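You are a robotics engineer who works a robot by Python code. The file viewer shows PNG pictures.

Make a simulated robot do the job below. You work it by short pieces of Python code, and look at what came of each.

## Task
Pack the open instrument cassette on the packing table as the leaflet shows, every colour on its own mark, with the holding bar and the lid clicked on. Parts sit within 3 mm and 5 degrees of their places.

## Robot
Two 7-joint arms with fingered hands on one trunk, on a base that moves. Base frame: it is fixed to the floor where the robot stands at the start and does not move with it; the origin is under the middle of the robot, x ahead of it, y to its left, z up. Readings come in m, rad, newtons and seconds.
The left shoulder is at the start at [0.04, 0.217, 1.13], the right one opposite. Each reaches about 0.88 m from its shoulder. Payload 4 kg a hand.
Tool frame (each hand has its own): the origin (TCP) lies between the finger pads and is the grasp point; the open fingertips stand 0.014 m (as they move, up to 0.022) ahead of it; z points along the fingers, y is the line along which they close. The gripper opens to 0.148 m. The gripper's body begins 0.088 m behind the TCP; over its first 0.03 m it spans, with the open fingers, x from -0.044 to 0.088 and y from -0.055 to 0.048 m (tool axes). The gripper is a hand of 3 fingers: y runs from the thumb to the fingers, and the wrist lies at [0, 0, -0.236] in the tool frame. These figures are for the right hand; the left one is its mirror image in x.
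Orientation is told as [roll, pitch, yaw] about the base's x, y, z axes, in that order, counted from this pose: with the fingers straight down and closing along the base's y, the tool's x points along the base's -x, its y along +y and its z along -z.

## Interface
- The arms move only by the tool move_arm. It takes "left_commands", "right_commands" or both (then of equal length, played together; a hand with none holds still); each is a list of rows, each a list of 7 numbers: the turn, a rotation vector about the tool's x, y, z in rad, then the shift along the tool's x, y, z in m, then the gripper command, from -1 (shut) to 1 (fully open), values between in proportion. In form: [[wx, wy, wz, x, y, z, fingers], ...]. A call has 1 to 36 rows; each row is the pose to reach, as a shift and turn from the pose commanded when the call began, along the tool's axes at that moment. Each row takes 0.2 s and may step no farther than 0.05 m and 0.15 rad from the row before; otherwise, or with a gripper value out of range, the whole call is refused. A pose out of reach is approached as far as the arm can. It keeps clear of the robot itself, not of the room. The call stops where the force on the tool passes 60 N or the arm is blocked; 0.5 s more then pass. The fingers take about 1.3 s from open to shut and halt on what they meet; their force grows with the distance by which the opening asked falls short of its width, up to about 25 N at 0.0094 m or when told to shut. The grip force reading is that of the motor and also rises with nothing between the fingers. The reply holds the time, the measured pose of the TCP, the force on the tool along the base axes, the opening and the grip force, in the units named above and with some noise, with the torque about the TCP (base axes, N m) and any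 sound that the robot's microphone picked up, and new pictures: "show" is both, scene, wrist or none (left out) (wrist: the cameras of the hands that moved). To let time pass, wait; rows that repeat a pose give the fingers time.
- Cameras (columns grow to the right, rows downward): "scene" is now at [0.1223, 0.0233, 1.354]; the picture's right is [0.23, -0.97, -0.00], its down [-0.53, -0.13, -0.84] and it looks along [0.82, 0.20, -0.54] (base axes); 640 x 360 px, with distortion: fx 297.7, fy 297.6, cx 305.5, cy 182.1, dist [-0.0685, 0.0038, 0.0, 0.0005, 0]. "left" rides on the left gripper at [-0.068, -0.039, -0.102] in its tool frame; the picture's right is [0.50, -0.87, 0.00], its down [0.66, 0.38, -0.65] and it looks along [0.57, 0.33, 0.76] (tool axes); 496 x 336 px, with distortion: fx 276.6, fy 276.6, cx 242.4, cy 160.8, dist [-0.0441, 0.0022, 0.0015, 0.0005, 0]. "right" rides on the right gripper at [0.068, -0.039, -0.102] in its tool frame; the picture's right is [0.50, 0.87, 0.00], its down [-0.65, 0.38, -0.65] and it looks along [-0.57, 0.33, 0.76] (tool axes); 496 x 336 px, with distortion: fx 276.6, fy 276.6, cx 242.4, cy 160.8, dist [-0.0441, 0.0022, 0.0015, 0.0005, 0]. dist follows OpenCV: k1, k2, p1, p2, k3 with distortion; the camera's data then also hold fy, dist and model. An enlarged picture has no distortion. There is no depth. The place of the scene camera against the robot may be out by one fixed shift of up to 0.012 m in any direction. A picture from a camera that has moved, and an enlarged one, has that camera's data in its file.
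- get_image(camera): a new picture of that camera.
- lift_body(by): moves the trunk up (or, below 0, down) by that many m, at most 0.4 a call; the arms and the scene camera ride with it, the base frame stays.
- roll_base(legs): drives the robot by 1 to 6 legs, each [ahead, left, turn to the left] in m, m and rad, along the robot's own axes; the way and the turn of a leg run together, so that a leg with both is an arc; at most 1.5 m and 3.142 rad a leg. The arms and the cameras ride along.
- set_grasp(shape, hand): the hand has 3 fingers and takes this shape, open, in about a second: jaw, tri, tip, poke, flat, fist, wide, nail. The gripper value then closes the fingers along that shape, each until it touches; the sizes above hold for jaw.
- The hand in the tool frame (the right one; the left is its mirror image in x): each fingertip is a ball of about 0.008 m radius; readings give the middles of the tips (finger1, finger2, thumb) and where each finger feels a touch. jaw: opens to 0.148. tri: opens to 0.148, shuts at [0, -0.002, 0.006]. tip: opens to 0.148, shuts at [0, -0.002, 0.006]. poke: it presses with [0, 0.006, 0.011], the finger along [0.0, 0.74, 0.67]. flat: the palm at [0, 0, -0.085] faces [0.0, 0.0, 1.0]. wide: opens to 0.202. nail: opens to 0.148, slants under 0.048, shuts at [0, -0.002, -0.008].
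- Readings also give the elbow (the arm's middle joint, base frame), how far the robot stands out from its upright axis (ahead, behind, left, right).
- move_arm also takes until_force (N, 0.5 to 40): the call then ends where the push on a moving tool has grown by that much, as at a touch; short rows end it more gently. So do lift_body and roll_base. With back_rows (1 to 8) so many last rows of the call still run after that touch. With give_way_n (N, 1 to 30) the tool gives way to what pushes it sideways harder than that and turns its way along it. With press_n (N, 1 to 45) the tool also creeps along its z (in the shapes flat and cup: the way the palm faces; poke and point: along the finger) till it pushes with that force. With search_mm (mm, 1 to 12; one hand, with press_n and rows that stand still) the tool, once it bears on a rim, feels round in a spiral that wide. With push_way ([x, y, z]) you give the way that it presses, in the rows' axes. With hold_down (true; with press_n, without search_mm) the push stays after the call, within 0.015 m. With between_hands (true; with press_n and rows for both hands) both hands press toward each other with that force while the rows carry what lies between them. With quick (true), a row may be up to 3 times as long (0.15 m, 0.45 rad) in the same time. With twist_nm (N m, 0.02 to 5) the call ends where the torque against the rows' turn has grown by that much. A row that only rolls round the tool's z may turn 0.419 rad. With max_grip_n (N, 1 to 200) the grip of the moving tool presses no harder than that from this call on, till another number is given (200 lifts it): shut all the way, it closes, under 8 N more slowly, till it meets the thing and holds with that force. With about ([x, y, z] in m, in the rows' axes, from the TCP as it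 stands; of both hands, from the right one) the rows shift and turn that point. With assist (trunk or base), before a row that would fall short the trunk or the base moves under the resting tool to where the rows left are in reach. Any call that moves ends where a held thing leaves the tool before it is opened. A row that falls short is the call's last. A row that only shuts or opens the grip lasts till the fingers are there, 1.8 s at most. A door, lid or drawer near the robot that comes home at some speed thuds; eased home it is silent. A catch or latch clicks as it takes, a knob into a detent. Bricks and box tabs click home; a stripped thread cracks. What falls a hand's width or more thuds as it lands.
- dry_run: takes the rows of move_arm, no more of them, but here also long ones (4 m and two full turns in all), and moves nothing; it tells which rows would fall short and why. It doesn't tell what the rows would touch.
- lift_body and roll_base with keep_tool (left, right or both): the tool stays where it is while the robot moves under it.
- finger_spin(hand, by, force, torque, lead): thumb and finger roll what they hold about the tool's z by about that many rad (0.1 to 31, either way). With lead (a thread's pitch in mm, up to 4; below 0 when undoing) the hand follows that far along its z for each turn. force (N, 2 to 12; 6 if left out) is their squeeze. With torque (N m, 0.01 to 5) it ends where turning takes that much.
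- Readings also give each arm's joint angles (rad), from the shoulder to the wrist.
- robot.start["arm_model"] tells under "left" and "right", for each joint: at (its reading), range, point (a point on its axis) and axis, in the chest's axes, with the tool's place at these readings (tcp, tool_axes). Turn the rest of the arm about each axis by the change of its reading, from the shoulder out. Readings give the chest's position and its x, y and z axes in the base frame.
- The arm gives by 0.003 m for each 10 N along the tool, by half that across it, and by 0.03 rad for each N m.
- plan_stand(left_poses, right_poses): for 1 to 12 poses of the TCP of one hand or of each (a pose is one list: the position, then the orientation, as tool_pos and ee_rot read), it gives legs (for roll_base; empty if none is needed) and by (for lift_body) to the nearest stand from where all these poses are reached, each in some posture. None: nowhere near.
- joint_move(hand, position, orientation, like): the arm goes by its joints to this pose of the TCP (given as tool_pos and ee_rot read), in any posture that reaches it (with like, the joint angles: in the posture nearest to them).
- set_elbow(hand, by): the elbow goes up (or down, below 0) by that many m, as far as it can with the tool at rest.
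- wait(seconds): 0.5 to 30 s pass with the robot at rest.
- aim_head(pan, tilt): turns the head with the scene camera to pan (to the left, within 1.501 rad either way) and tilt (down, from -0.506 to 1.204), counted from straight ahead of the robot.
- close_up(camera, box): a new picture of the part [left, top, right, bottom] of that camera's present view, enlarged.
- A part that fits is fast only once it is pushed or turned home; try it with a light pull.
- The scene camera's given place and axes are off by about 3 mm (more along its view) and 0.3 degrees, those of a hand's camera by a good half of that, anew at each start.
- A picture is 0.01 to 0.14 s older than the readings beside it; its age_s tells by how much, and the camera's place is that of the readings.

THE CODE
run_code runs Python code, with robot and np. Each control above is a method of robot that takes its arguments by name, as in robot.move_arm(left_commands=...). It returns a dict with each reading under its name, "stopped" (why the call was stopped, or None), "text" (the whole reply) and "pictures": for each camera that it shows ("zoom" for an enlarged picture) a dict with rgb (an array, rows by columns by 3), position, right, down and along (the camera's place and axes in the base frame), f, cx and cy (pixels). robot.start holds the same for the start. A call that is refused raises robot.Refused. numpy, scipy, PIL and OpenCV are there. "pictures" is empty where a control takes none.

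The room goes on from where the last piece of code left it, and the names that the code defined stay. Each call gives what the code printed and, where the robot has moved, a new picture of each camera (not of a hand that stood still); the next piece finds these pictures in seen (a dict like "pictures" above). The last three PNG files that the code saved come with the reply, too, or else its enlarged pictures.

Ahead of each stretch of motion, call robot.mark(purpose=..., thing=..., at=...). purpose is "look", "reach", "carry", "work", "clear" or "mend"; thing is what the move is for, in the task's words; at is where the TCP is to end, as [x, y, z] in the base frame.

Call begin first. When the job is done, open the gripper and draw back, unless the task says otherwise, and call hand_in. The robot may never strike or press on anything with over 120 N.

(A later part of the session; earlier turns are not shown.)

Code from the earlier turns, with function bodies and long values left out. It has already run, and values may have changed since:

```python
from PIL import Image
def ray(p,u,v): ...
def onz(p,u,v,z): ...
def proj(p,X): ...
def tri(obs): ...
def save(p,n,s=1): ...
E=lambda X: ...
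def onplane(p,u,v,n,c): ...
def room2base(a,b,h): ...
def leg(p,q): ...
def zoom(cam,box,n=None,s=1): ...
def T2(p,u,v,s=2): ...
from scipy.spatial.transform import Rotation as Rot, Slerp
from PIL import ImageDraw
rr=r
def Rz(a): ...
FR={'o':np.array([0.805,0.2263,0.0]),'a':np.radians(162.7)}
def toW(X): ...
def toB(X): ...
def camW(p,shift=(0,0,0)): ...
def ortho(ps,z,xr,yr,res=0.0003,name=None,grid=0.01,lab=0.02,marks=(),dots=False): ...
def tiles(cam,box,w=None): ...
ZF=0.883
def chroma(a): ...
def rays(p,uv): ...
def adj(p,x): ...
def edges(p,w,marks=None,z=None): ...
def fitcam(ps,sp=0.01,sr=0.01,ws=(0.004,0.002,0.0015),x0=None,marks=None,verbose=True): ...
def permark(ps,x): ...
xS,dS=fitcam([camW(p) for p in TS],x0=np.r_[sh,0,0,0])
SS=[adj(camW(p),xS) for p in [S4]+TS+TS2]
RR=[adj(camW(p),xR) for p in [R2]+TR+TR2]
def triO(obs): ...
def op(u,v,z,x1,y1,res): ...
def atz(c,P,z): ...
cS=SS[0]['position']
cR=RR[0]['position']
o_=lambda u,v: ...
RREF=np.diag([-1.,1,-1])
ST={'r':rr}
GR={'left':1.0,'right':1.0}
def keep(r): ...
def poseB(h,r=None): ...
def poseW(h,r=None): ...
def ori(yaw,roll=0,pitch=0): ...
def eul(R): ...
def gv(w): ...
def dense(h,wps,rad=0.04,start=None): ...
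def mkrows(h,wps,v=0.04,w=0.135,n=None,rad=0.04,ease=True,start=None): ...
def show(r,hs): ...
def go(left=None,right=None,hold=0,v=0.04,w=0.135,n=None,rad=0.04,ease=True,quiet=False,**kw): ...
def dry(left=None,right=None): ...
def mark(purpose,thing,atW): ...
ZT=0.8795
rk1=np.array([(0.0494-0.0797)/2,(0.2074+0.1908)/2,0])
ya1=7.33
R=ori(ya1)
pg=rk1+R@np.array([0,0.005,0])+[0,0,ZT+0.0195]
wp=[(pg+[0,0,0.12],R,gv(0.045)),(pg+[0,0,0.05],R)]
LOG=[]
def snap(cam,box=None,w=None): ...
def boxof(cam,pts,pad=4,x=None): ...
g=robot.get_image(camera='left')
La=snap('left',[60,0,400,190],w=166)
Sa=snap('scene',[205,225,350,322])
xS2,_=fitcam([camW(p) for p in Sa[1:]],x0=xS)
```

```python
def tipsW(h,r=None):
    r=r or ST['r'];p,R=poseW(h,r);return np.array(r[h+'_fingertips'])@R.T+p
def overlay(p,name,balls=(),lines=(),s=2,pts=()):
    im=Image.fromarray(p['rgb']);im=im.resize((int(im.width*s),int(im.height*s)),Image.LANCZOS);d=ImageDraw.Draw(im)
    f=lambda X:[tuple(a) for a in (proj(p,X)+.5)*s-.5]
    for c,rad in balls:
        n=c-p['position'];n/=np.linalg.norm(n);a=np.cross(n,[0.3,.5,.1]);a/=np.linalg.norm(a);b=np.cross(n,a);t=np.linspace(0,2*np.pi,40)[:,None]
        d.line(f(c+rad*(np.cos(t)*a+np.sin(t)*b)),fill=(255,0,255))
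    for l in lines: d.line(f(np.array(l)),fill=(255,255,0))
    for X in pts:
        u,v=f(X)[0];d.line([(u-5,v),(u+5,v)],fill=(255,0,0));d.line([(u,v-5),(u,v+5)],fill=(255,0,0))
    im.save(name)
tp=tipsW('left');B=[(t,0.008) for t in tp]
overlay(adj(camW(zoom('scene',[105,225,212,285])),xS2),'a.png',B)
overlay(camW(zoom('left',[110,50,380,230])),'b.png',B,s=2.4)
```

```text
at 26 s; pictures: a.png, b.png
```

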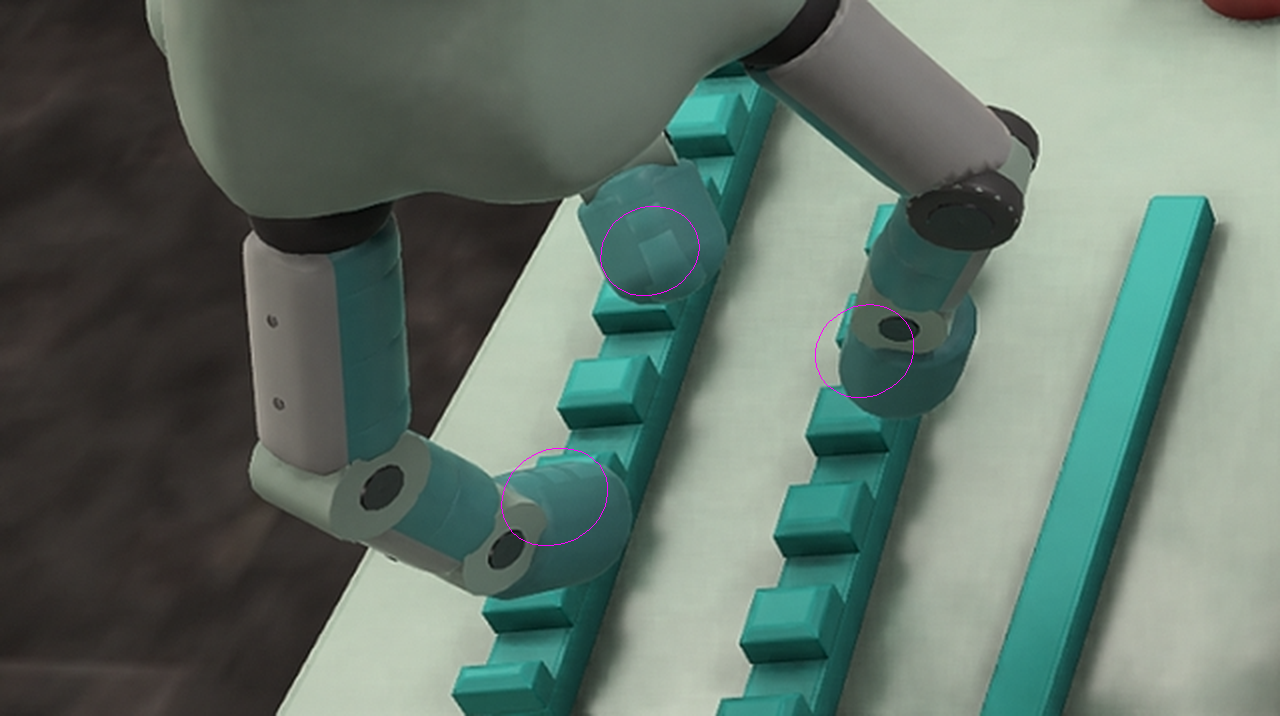

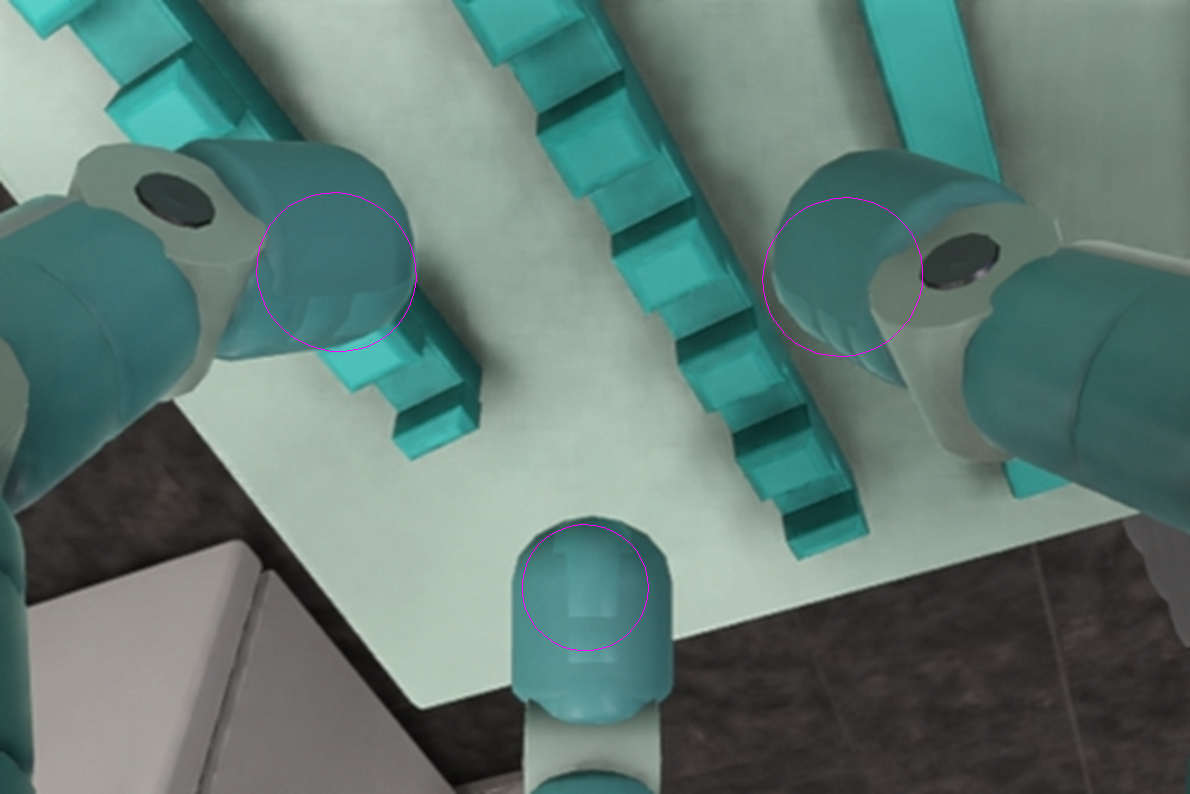

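```python
LOG.append(('left',ST['r'],La))
pg=np.array([-0.014,0.2003,0])+R@np.array([0,0.005,0])+[0,0,0.899]
r=go(left=[(pg,R)],v=0.02,until_force=4)
if r['stopped'] is None:
    r=go(left=[(poseW('left')[0],None,-1)],ease=False,max_grip_n=12)
```

```text
t 29.1 stopped: None
  left W mm [-14.5 203.6 899.6] rpy [0.   0.06 7.35] F [0.9 0.8 0. ] w 0.0447 grip 0.1 q [1.401, 0.937, -1.637, 1.866, -2.243, 1.684, -1.052]
    tips [[-0.0261, 0.0147, 0.0064], [0.0258, 0.0153, 0.006], [-0.0001, -0.0299, 0.006]]
  | left joints allow a turn about the tool's z of: [2.094, -4.538]
t 31.4 stopped: None
  left W mm [-14.7 203.8 899.6] rpy [0.   0.06 7.35] F [0.3 0.4 0. ] w 0.0199 grip 12.0 q [1.401, 0.939, -1.637, 1.868, -2.243, 1.684, -1.052]
    tips [[-0.0103, 0.0081, 0.0037], [0.0086, 0.007, 0.0031], [0.0001, -0.0152, 0.0052]]
  | left_mean force: [0.02, -0.09, 0.13]
  | left_touch: [[-0.0069, 0.0031, 0.0042], [0.0064, 0.003, 0.0057], [0.0, -0.011, 0.0043]]
  | right_mean force: [0.02, 0.06, -0.08]
  | left joints allow a turn about the tool's z of: [2.094, -4.538]
at 31 s; pictures: scene, left
```

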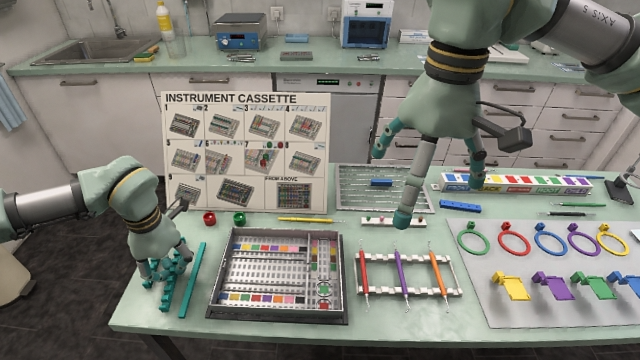

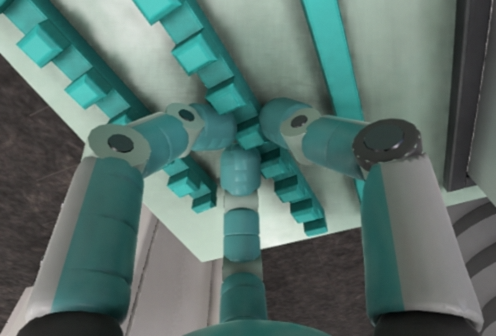

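```python
Lb=snap('left',[150,0,340,240],w=166)
tp=tipsW('left');B=[(t,0.008) for t in tp]
overlay(camW(zoom('left',[160,70,330,200])),'a.png',B,s=2.4)
overlay(adj(camW(zoom('scene',[115,240,222,300])),xS2),'b.png',B)
ortho([camW(p) for p in Lb],0.896,(-0.12,0.06),(0.14,0.26),0.0002,'c.png')
```

```text
at 31 s; pictures: a.png, b.png, c.png
```

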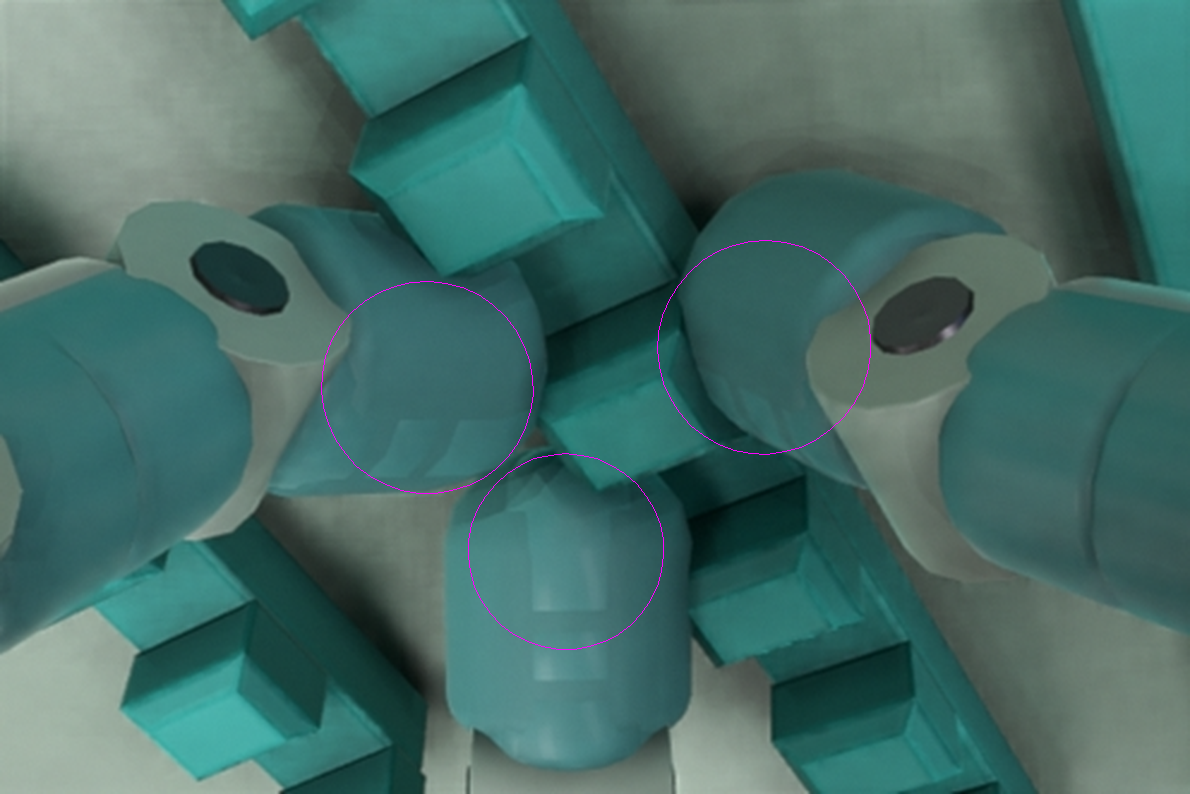

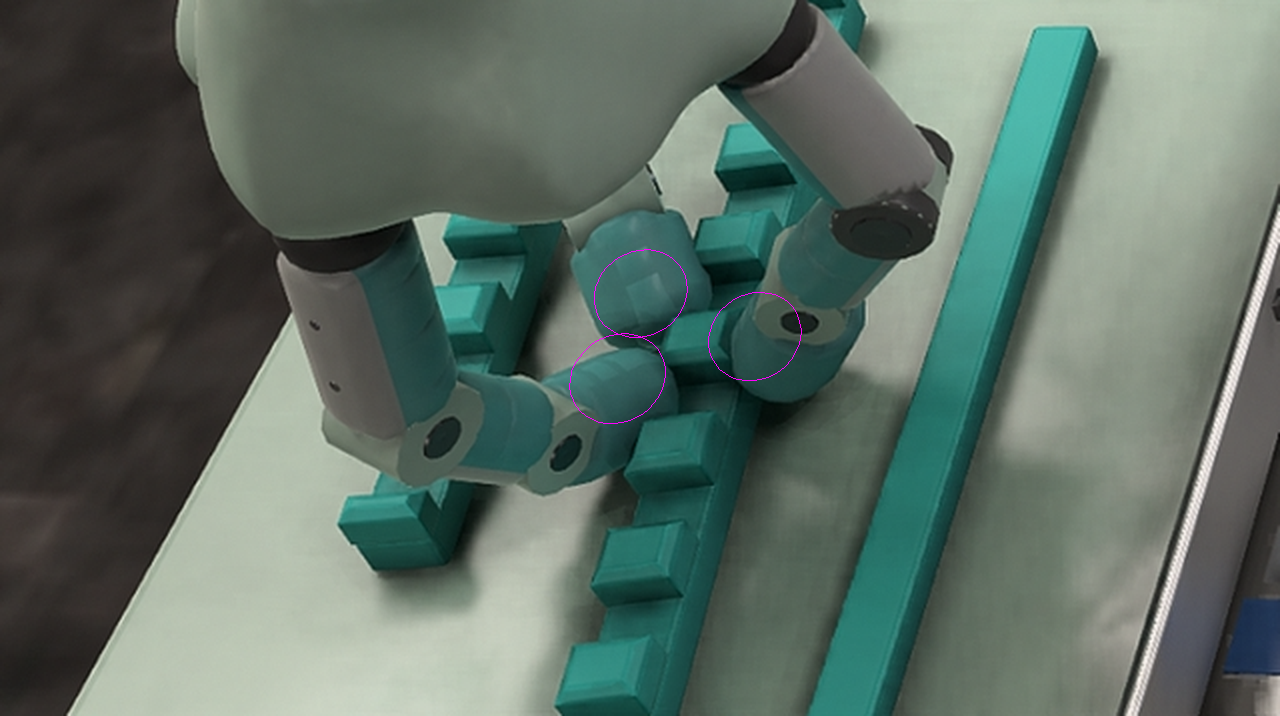

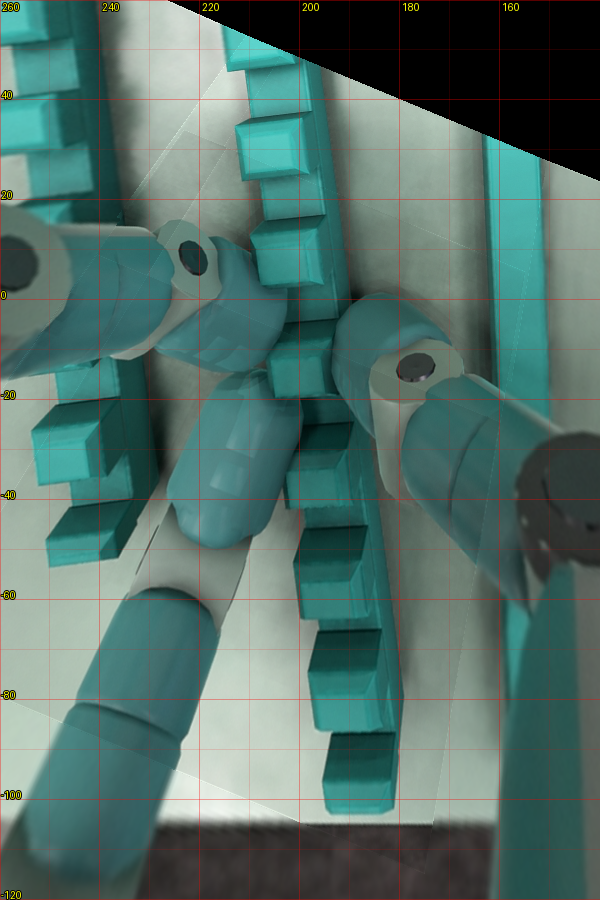

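```python
LOG.append(('left',ST['r'],Lb))
p0,R0_=poseW('left')
R=ori(89)
mark('carry','first rack',[0.036,0,0.903])
r=go(left=[(p0+[0,0,0.06],ori(12)),([0.036,0.0,0.965],R),([0.036,0.0,0.94],R)],rad=0.035)
```

```text
t 35.2 stopped: None
  left W mm [ 35.    1.  937.2] rpy [-0.29  0.17 89.13] F [-0.1 -0.3 -0.7] w 0.0195 grip 12.2 q [1.337, 0.417, -1.393, 1.676, -2.473, 2.049, 0.476]
    tips [[-0.0098, 0.0062, 0.003], [0.0091, 0.0058, 0.0033], [-0.0001, -0.0167, 0.0052]]
  | left_touch: [[-0.0072, 0.0024, 0.0059], [0.0073, 0.0023, 0.0067], [-0.0007, -0.0124, 0.0057]]
  | left joints allow a turn about the tool's z of: [3.665, -2.793]
at 35 s; pictures: scene, left
```

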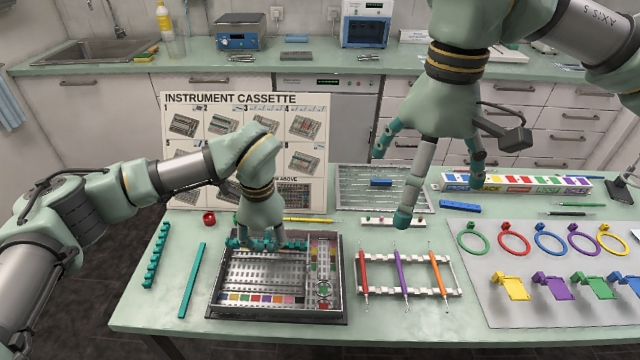

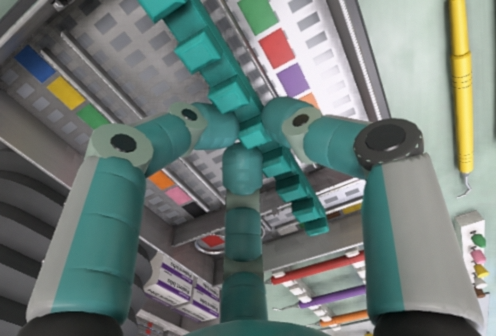

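```python
Sa=snap('scene',[205,225,350,322]);xS,_=fitcam([camW(p) for p in Sa[1:]],x0=xS)
Lc=snap('left',[10,0,370,250],w=166);xL,dL=fitcam([camW(p) for p in Lc[1:]]);LOG.append(('left',ST['r'],Lc))
SS=[adj(camW(p),xS) for p in Sa];LL=[adj(camW(p),xL) for p in Lc]
ortho(SS,0.934,(0.0,0.07),(-0.1,0.1),0.00015,'a.png')
ortho(LL,0.934,(0.0,0.07),(-0.1,0.1),0.00015,'b.png')
ortho(LL,ZF,(-0.1,0.11),(-0.17,0.1),0.00025,'c.png')
print(SS[0]['position'],LL[0]['position'])
```

```text
edges 661 inl 659 rms mm 0.093 shift mm [-9.6   0.55 -2.37] rot deg [-0.045 -0.031 -0.131] bias 0.01
edges 378 inl 373 rms mm 0.076 shift mm [-2.55 -3.56 -0.82] rot deg [-0.026 -0.025  0.168] bias -0.01
[-0.3548 -0.1008  1.4391] [0.0717 0.0667 1.0386]
at 35 s; pictures: a.png, b.png, c.png
```

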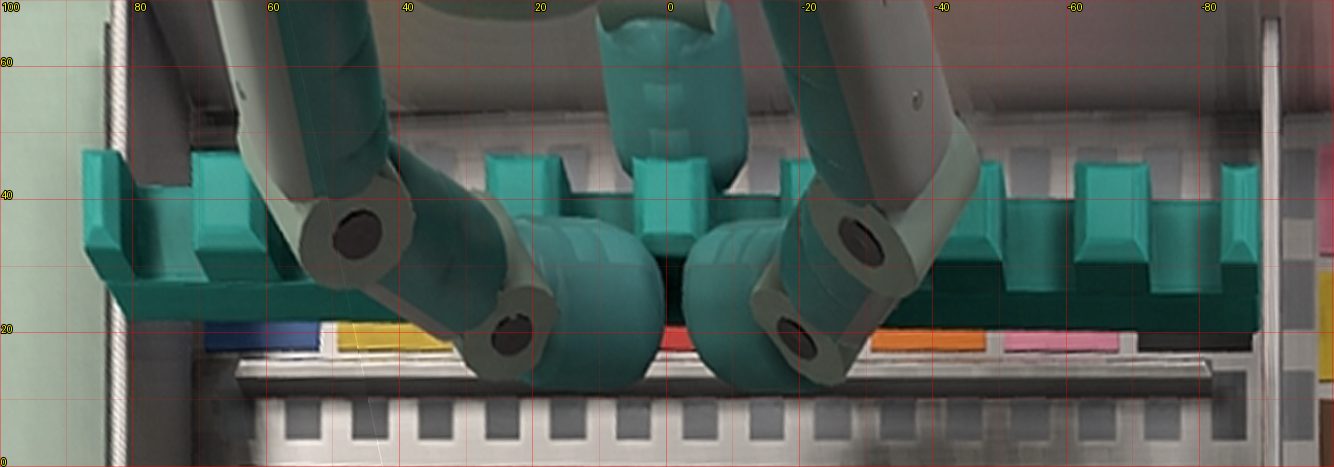

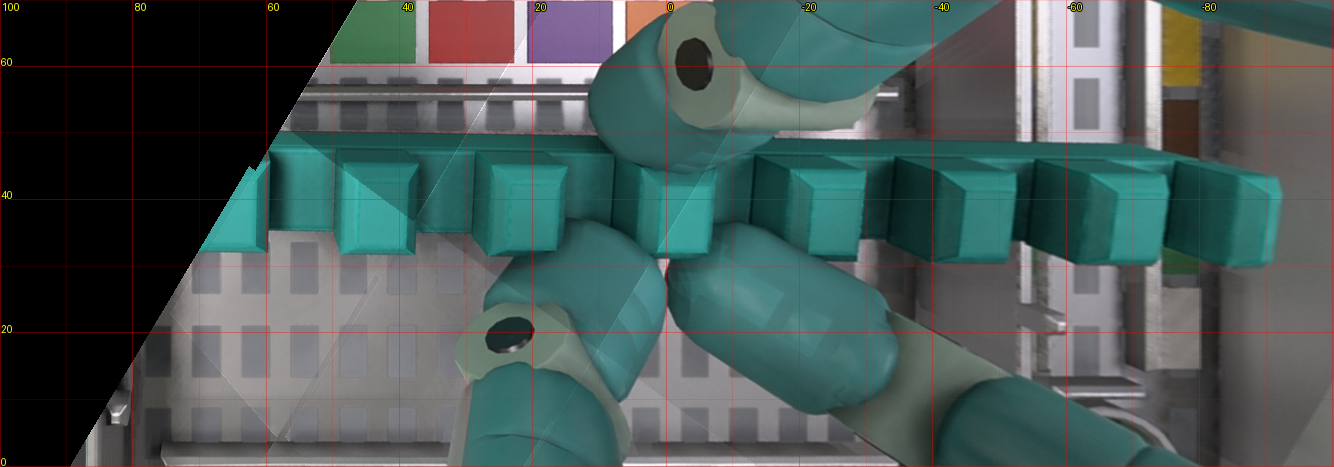

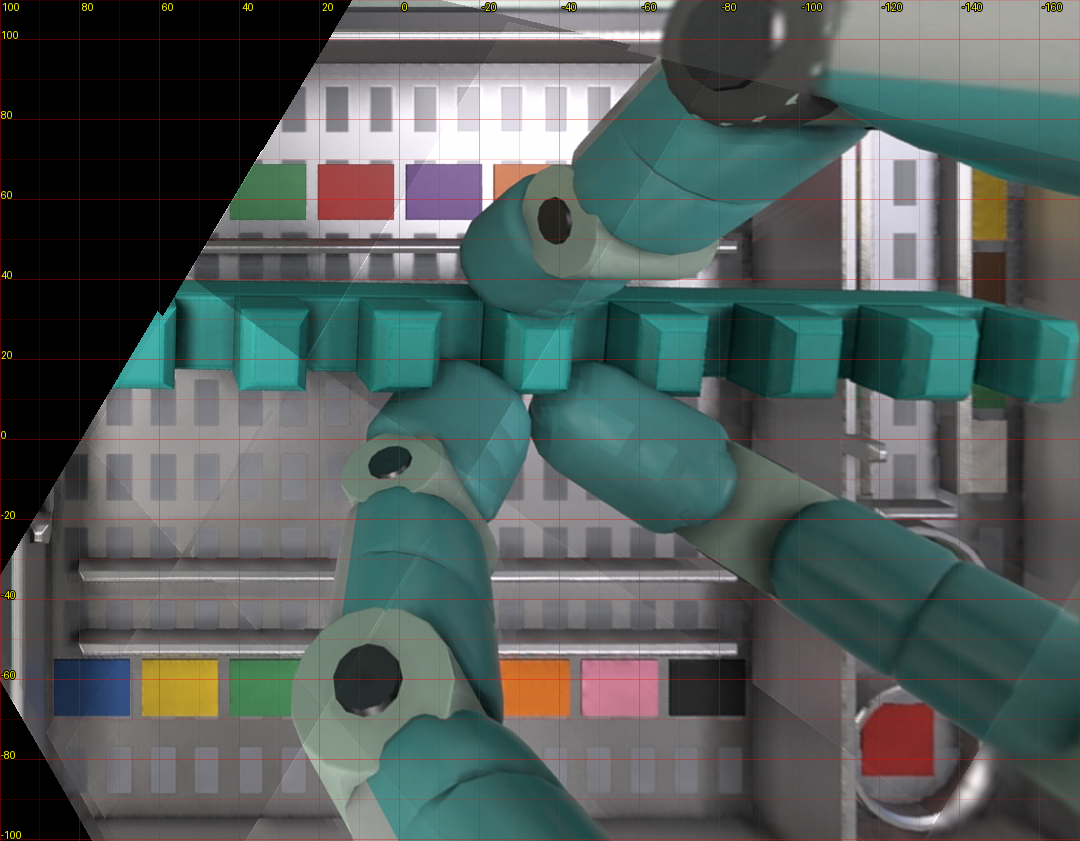

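```python
cS=SS[0]['position'];cL=LL[0]['position']
o_=lambda u,v:op(u,v,0.934,0.07,0.1,0.00015)
for n,a,b in [('-66 nl',(1076,262),(1084,265)),('-66 nr',(1150,263),(1160,265)),('-66 top fl',(1088,163),(1109,183)),('0 nl',(636,255),(637,258)),('0 nr',(708,255),(710,257)),('66 nr',(266,254),(267,251)),('end nl',(1223,264),(1235,266)),('22 top fl',(497,157),(505,174))]:
    X,e=triO([(cS,o_(*a)),(cL,o_(*b))]);print(n,np.round(X*1e3,2),e)
print(poseW('left')[0])
```

```text
-66 nl [ 30.34 -61.64 934.65] 0.2
-66 nr [ 30.29 -72.78 934.68] 0.32
-66 top fl [ 43.28 -63.38 936.55] 0.17
0 nl [ 31.38   4.51 934.32] 0.07
0 nr [ 31.47  -6.35 934.29] 0.03
66 nr [ 32.11  59.99 933.68] 0.14
end nl [ 30.15 -83.74 934.76] 0.38
22 top fl [ 44.49  24.94 936.24] 0.16
[0.035  0.001  0.9372]
at 35 s; pictures: none, as the robot has not moved
```

```python
p0,R0_=poseW('left');e0=eul(R0_)
Rt=ori(e0[2]+0.78,e0[0]+0.42,e0[1]-0.1);pt=p0+[0.0016,0.0009,-0.0352]
print(pt,eul(Rt))
r=go(left=[(pt+[0,-0.0006,0.032],Rt),(pt+[0,-0.0004,0.023],Rt)],v=0.005,until_force=3,hold=1)
```

```text
[0.0366 0.0019 0.902 ] [ 0.1335  0.0719 89.9056]
t 36.7 stopped: None
  left W mm [ 37.4   3.7 925. ] rpy [ 0.29 -0.34 89.93] F [ 0.1 -0.1 -0.7] w 0.0182 grip 12.5 q [1.319, 0.407, -1.401, 1.641, -2.478, 2.035, 0.478]
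    tips [[-0.0098, 0.0062, 0.003], [0.0086, 0.006, 0.0035], [0.0, -0.0179, 0.005]]
  | left_touch: [[-0.0094, 0.001, 0.0063], [0.0071, 0.0009, 0.0086], [-0.0004, -0.0134, 0.0057]]
  | left joints allow a turn about the tool's z of: [3.665, -2.793]
at 37 s; pictures: scene, left
```

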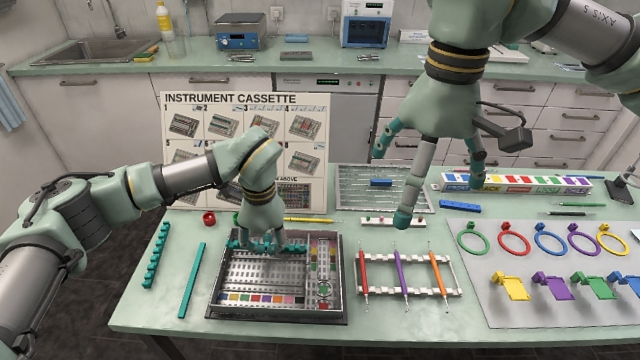

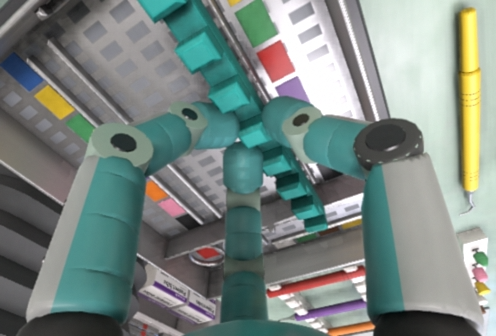

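```python
def both(h,box,sbox=[205,225,350,322],w=166,x0=None):
    global xS,SS,HH,cS,cH,xH
    Sa=snap('scene',sbox);x,_=fitcam([camW(p) for p in Sa[1:]],x0=xS)
    if x is not None: xS=x
    Lc=snap(h,box,w=w);xH,_=fitcam([camW(p) for p in Lc[1:]],x0=x0);LOG.append((h,ST['r'],Lc))
    SS=[adj(camW(p),xS) for p in Sa];HH=[adj(camW(p),xH) for p in Lc];cS=SS[0]['position'];cH=HH[0]['position']
both('left',[10,0,370,250])
ortho(SS,0.922,(0.0,0.07),(-0.1,0.1),0.00015,'a.png')
ortho(HH,0.922,(0.0,0.07),(-0.1,0.1),0.00015,'b.png')
save(zoom('scene',[215,225,322,285]),'c.png',2)
```

```text
edges 598 inl 598 rms mm 0.092 shift mm [-9.22  0.79 -2.13] rot deg [-0.064  0.008 -0.132] bias 0.01
edges 340 inl 326 rms mm 0.085 shift mm [-4.1  -2.77 -0.8 ] rot deg [ 0.044 -0.051  0.152] bias -0.00
at 37 s; pictures: a.png, b.png, c.png
```

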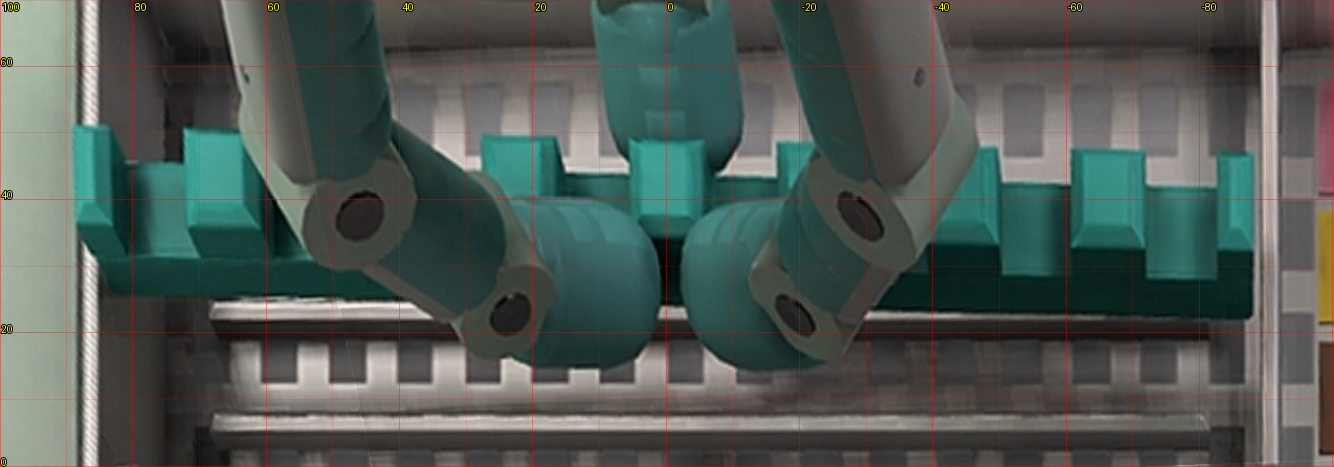

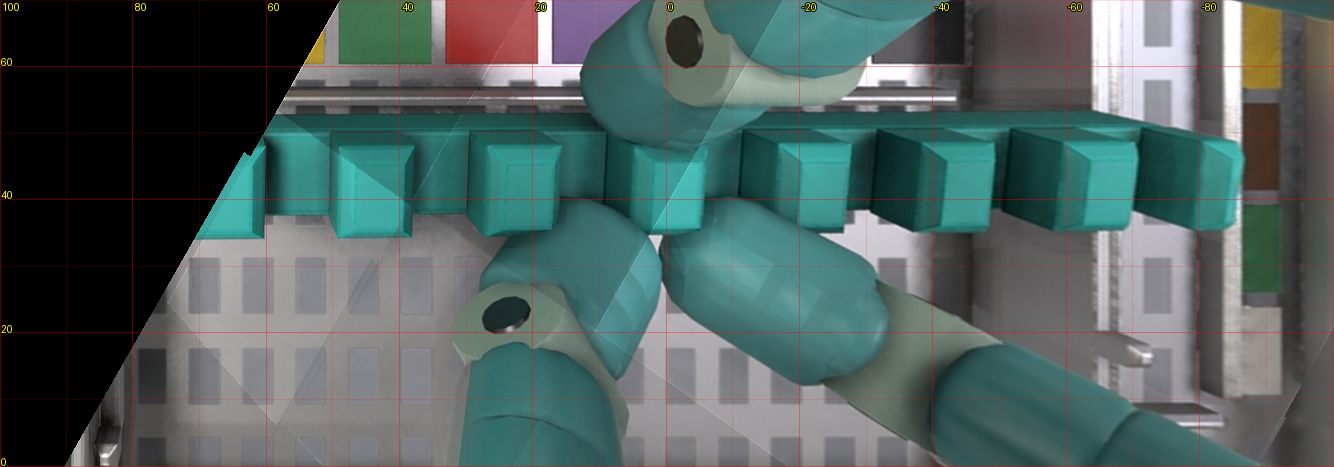

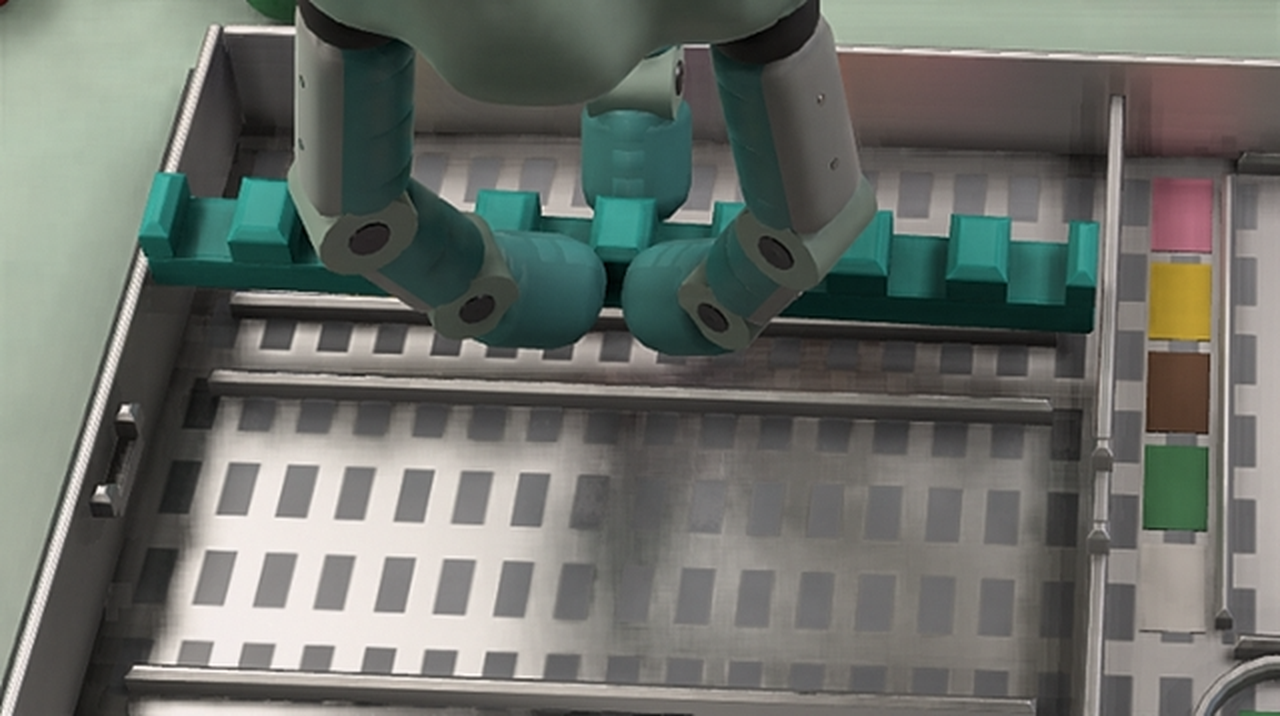

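```python
o_=lambda u,v:op(u,v,0.922,0.07,0.1,0.00015)
for n,a,b in [('-66 nl',(1072,247),(1065,231)),('-66 nr',(1146,248),(1130,230)),('0 nl',(631,237),(633,234)),('0 nr',(703,237),(704,231)),('66 nr',(262,230),(265,238)),('end nl',(1218,250),(1198,230)),('22 top fl',(493,136),(500,150))]:
    X,e=triO([(cS,o_(*a)),(cH,o_(*b))]);print(n,np.round(X*1e3,2),e)
print(poseW('left')[0])
for h,r_,ps in LOG:
    p,R_=poseB(h,r_);print(np.round(1e3*R_.T@(ps[0]['position']-p),1),np.round(1e3*R_.T@(ps[-1]['position']-p),1),R_.T@ps[0]['along'])
print(ST['r']['text'])
```

```text
-66 nl [ 34.47 -61.04 920.54] 0.5
-66 nr [ 34.52 -71.99 919.93] 0.24
0 nl [ 34.66   5.12 921.86] 0.24
0 nr [ 34.96  -5.67 921.57] 0.32
66 nr [ 34.63  60.27 923.06] 0.03
end nl [ 34.42 -82.81 919.64] 0.22
22 top fl [ 47.97  25.59 923.9 ] 0.11
[0.0374 0.0037 0.925 ]
[ -68.1  -38.9 -100.9] [ -68.1  -38.9 -100.9] [0.5655 0.327  0.7571]
[ -68.   -38.5 -100.8] [ -68.   -38.5 -100.8] [0.5653 0.3265 0.7575]
[ -69.5  -38.7 -102.2] [ -69.5  -38.7 -102.2] [0.566  0.3278 0.7565]
[ -66.8  -40.9 -102.1] [ -66.8  -40.9 -102.1] [0.5682 0.3268 0.7551]
time_s: 36.7
left_tool_pos: [0.7727, 0.2421, 0.925]
left_ee_rot: [0.005, -0.006, -1.874]
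left_wrist_force: [-0.1, 0.1, -0.7]
left_wrist_torque: [0.05, -0.01, 0.04]
left_width: 0.0182
left_finger_force: 12.5
left_shape: jaw
left_fingertips: [[-0.0098, 0.0062, 0.003], [0.0086, 0.006, 0.0035], [0.0, -0.0179, 0.005]]
left_touch: [[-0.0094, 0.001, 0.0063], [0.0071, 0.0009, 0.0086], [-0.0004, -0.0134, 0.0057]]
left_joint angles: [1.319, 0.407, -1.401, 1.641, -2.478, 2.035, 0.478]
left_elbow: [0.8377, -0.0293, 1.1472]
right_tool_pos: [0.9148, 0.4548, 1.1783]
right_ee_rot: [0.001, 0.001, 2.886]
right_wrist_force: [0.0, 1.1, -0.8]
right_wrist_torque: [0.06, -0.03, 0.02]
right_width: 0.148
right_finger_force: 0.1
right_shape: jaw
right_fingertips: [[0.071, 0.0406, 0.0061], [-0.07, 0.0411, 0.0067], [-0.0004, -0.0817, 0.0059]]
right_joint angles: [1.876, 0.625, -1.353, 1.906, -2.07, 2.347, 2.059]
right_elbow: [1.0624, 0.6742, 1.3317]
left joints allow a turn about the tool's z of: [3.665, -2.793]
trunk travel left (down, up): [-0.4, 0.106]
robot x, y, heading: [1.2863, 0.1973, 2.886]
stands out: [0.572, 0.276, 0.401, 0.475]
chest position: [1.2815, 0.1988, 1.23]
chest axes: [[-0.9672, 0.2539, -0.0049], [-0.2539, -0.9672, 0.0004], [-0.0046, 0.0017, 1.0]]
head pan, tilt: [-0.002, 0.7]
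at 37 s; pictures: none, as the robot has not moved
```

```python
for i in range(4):
    p=robot.get_image(camera='left')['pictures']['left'];print(toW(p['position'])*1e3,p['along'],p['age_s'])
print(toW(seen['left']['position'])*1e3, toW(LOG[-1][2][0]['position'])*1e3,toW(LOG[-2][2][0]['position'])*1e3)
r=keep(robot.wait(seconds=0.5));show(r,['left'])
for i in range(2):
    p=robot.get_image(camera='left')['pictures']['left'];print(toW(p['position'])*1e3,p['along'],p['age_s'])
pp,R_=poseB('left');print(1e3*R_.T@(p['position']-pp))
for h in('left','right'):
  for r_,p in((robot.start,robot.start['pictures'][h]),):
    pp,R_=poseB(h,r_);print(h,1e3*R_.T@(p['position']-pp),R_.T@p['right'],R_.T@p['down'],R_.T@p['along'])
```

```text
[  78.9059   69.8234 1027.3   ] [ 0.4838  0.4393 -0.7569] 0.026
[  78.9059   69.8234 1027.3   ] [ 0.4838  0.4393 -0.7569] 0.026
[  78.9059   69.8234 1027.3   ] [ 0.4838  0.4393 -0.7569] 0.026
[  78.9059   69.8234 1027.3   ] [ 0.4838  0.4393 -0.7569] 0.026
[  78.9059   69.8234 1027.3   ] [  78.9059   69.8234 1027.3   ] [  74.2652   70.2632 1039.4   ]
t 37.2 stopped: None
  left W mm [ 37.4   3.7 925. ] rpy [ 0.29 -0.23 89.93] F [-0.1  0.3 -0.7] w 0.0182 grip 12.2 q [1.319, 0.407, -1.401, 1.641, -2.478, 2.035, 0.478]
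    tips [[-0.0098, 0.0062, 0.003], [0.0086, 0.006, 0.0035], [0.0, -0.0179, 0.005]]
  | left_mean force: [-0.19, 0.3, -0.1]
  | left_touch: [[-0.0094, 0.0005, 0.0068], [0.0077, 0.0006, 0.007], [-0.0003, -0.0128, 0.0055]]
  | right_mean force: [0.01, -0.12, 0.24]
[  78.8104   69.7937 1027.2   ] [ 0.4839  0.4394 -0.7568] 0.036
[  78.8104   69.7937 1027.2   ] [ 0.4839  0.4394 -0.7568] 0.036
[ -66.5669  -40.8216 -102.1399]
left [ -68.5375  -38.7325 -101.1299] [ 0.4989 -0.8665 -0.0002] [ 0.6548  0.3772 -0.6548] [0.5676 0.3267 0.7558]
right [  67.1042  -39.6    -104.1329] [ 0.5004  0.8659 -0.0005] [-0.6547  0.378  -0.6546] [-0.5665  0.3278  0.756 ]
at 37 s; pictures: scene
```

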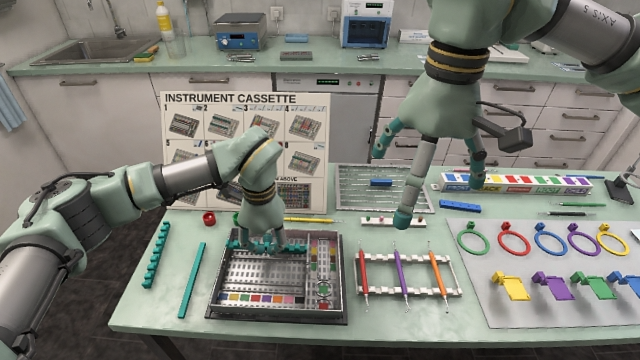

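```python
def nudge(h,d,rpy=(0,0,0),first=None,g=None,**kw):
    p0,R0=poseW(h);Rt=Rot.from_euler('xyz',rpy,degrees=True).as_matrix()@R0;d=np.array(d,float)*1e-3
    wp=[(p0+d,Rt,g)]
    if first is not None: wp=[(p0+np.r_[d[:2],first*1e-3],Rt)]+wp
    kw.setdefault('v',0.005);kw.setdefault('rad',0.001)
    return go(**{h:wp},**kw)
r=nudge('left',[-1.5,-0.3,-6],(-1.2,0,-0.1),first=-1,until_force=3,hold=1)
both('left',[10,0,370,250])
ortho(SS,0.916,(0.0,0.07),(-0.1,0.1),0.00015,'a.png')
ortho(HH,0.916,(0.0,0.07),(-0.1,0.1),0.00015,'b.png');print(cH)
```

```text
t 38.2 stopped: None
  left W mm [ 35.8   2.  921.1] rpy [ 0.4   1.03 89.64] F [ 0.3  1.5 -0.3] w 0.0181 grip 12.0 q [1.3, 0.417, -1.388, 1.648, -2.471, 2.012, 0.475]
    tips [[-0.0097, 0.0058, 0.0041], [0.0086, 0.006, 0.0035], [0.0005, -0.0178, 0.0064]]
  | left_touch: [[-0.0086, 0.001, 0.0059], [0.0075, 0.0012, 0.0069], [0.0001, -0.0127, 0.0055]]
  | left joints allow a turn about the tool's z of: [3.665, -2.793]
edges 594 inl 594 rms mm 0.092 shift mm [-9.24  0.77 -2.1 ] rot deg [-0.061  0.009 -0.129] bias 0.01
edges 312 inl 306 rms mm 0.072 shift mm [-4.13 -3.05 -0.44] rot deg [-0.005 -0.091  0.222] bias 0.00
[0.074  0.0686 1.0201]
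at 38 s; pictures: scene, left, a.png, b.png
```

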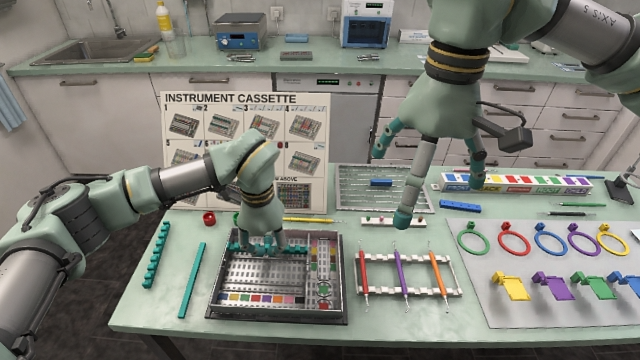

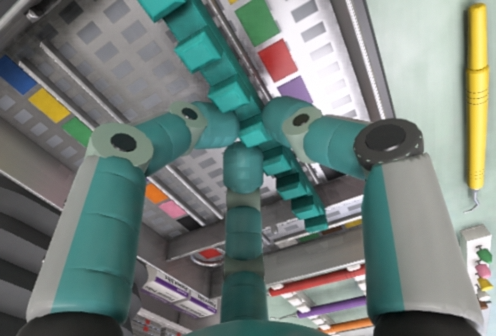

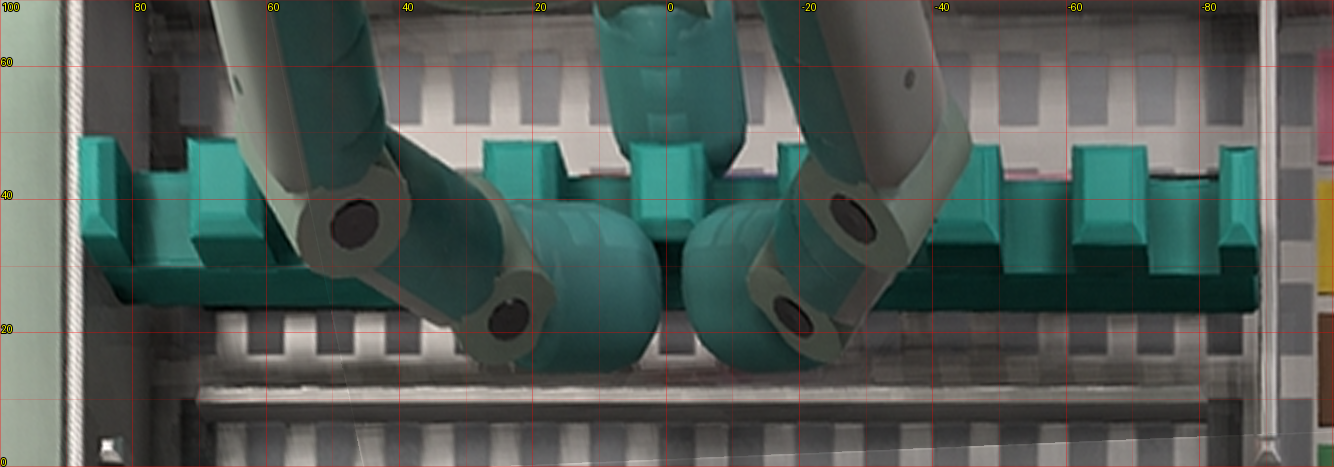

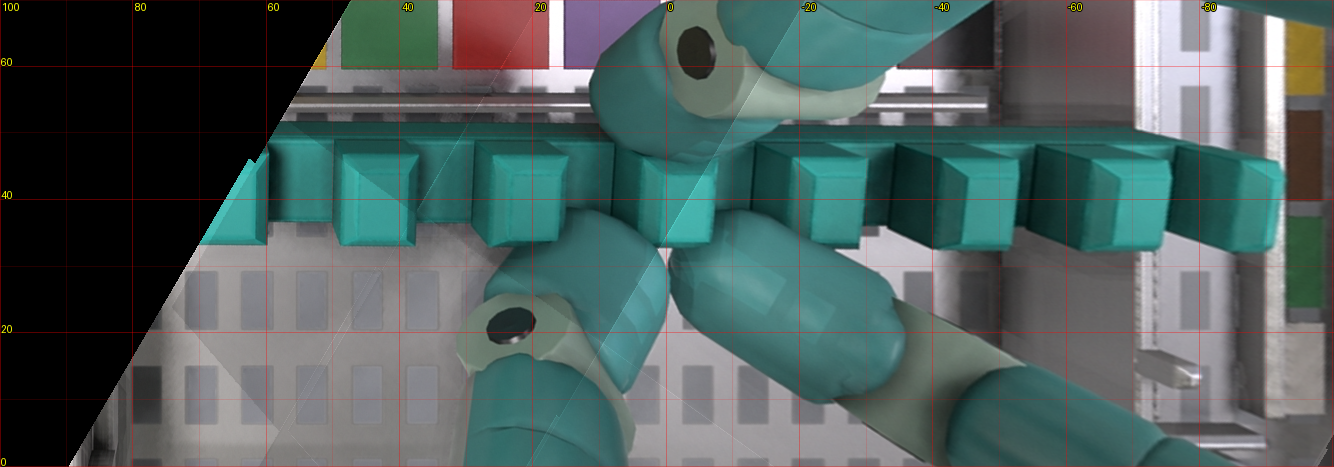

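```python
r=nudge('left',[-0.1,0.2,-20],until_force=4,v=0.004)
both('left',[10,0,370,250])
ortho(SS,0.8992,(0.0,0.07),(-0.1,0.1),0.00015,'a.png')
ortho(HH,0.8992,(0.0,0.07),(-0.1,0.1),0.00015,'b.png');print(cH)
```

```text
t 40.2 stopped: stopped in row 7 (left hand): the force on the tool changed by as much as was asked; the commanded pose now lies on the row's line, as far along as the tool got
  left W mm [ 34.7   2.4 904. ] rpy [ 0.52  1.03 89.64] F [-1.5  0.2  0.2] w 0.0182 grip 12.0 q [1.269, 0.414, -1.395, 1.632, -2.484, 1.983, 0.48]
    tips [[-0.0097, 0.0058, 0.0041], [0.0086, 0.006, 0.0035], [0.0005, -0.0178, 0.0064]]
  | left_touch: [[-0.0088, 0.0009, 0.0064], [0.0093, 0.001, 0.0073], [0.0002, -0.0133, 0.0059]]
  | left joints allow a turn about the tool's z of: [3.84, -2.793]
  | stopped in row 7 (left hand): the force on the tool changed by as much as was asked; the commanded pose now lies on the row's line, as far along as the tool got
edges 709 inl 699 rms mm 0.092 shift mm [-10.04   0.06  -2.27] rot deg [-0.042 -0.013 -0.03 ] bias 0.01
edges 294 inl 286 rms mm 0.080 shift mm [-3.72 -1.64 -0.21] rot deg [-0.034 -0.028  0.196] bias -0.03
[0.0728 0.0687 1.0026]
at 40 s; pictures: scene, left, a.png, b.png
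```

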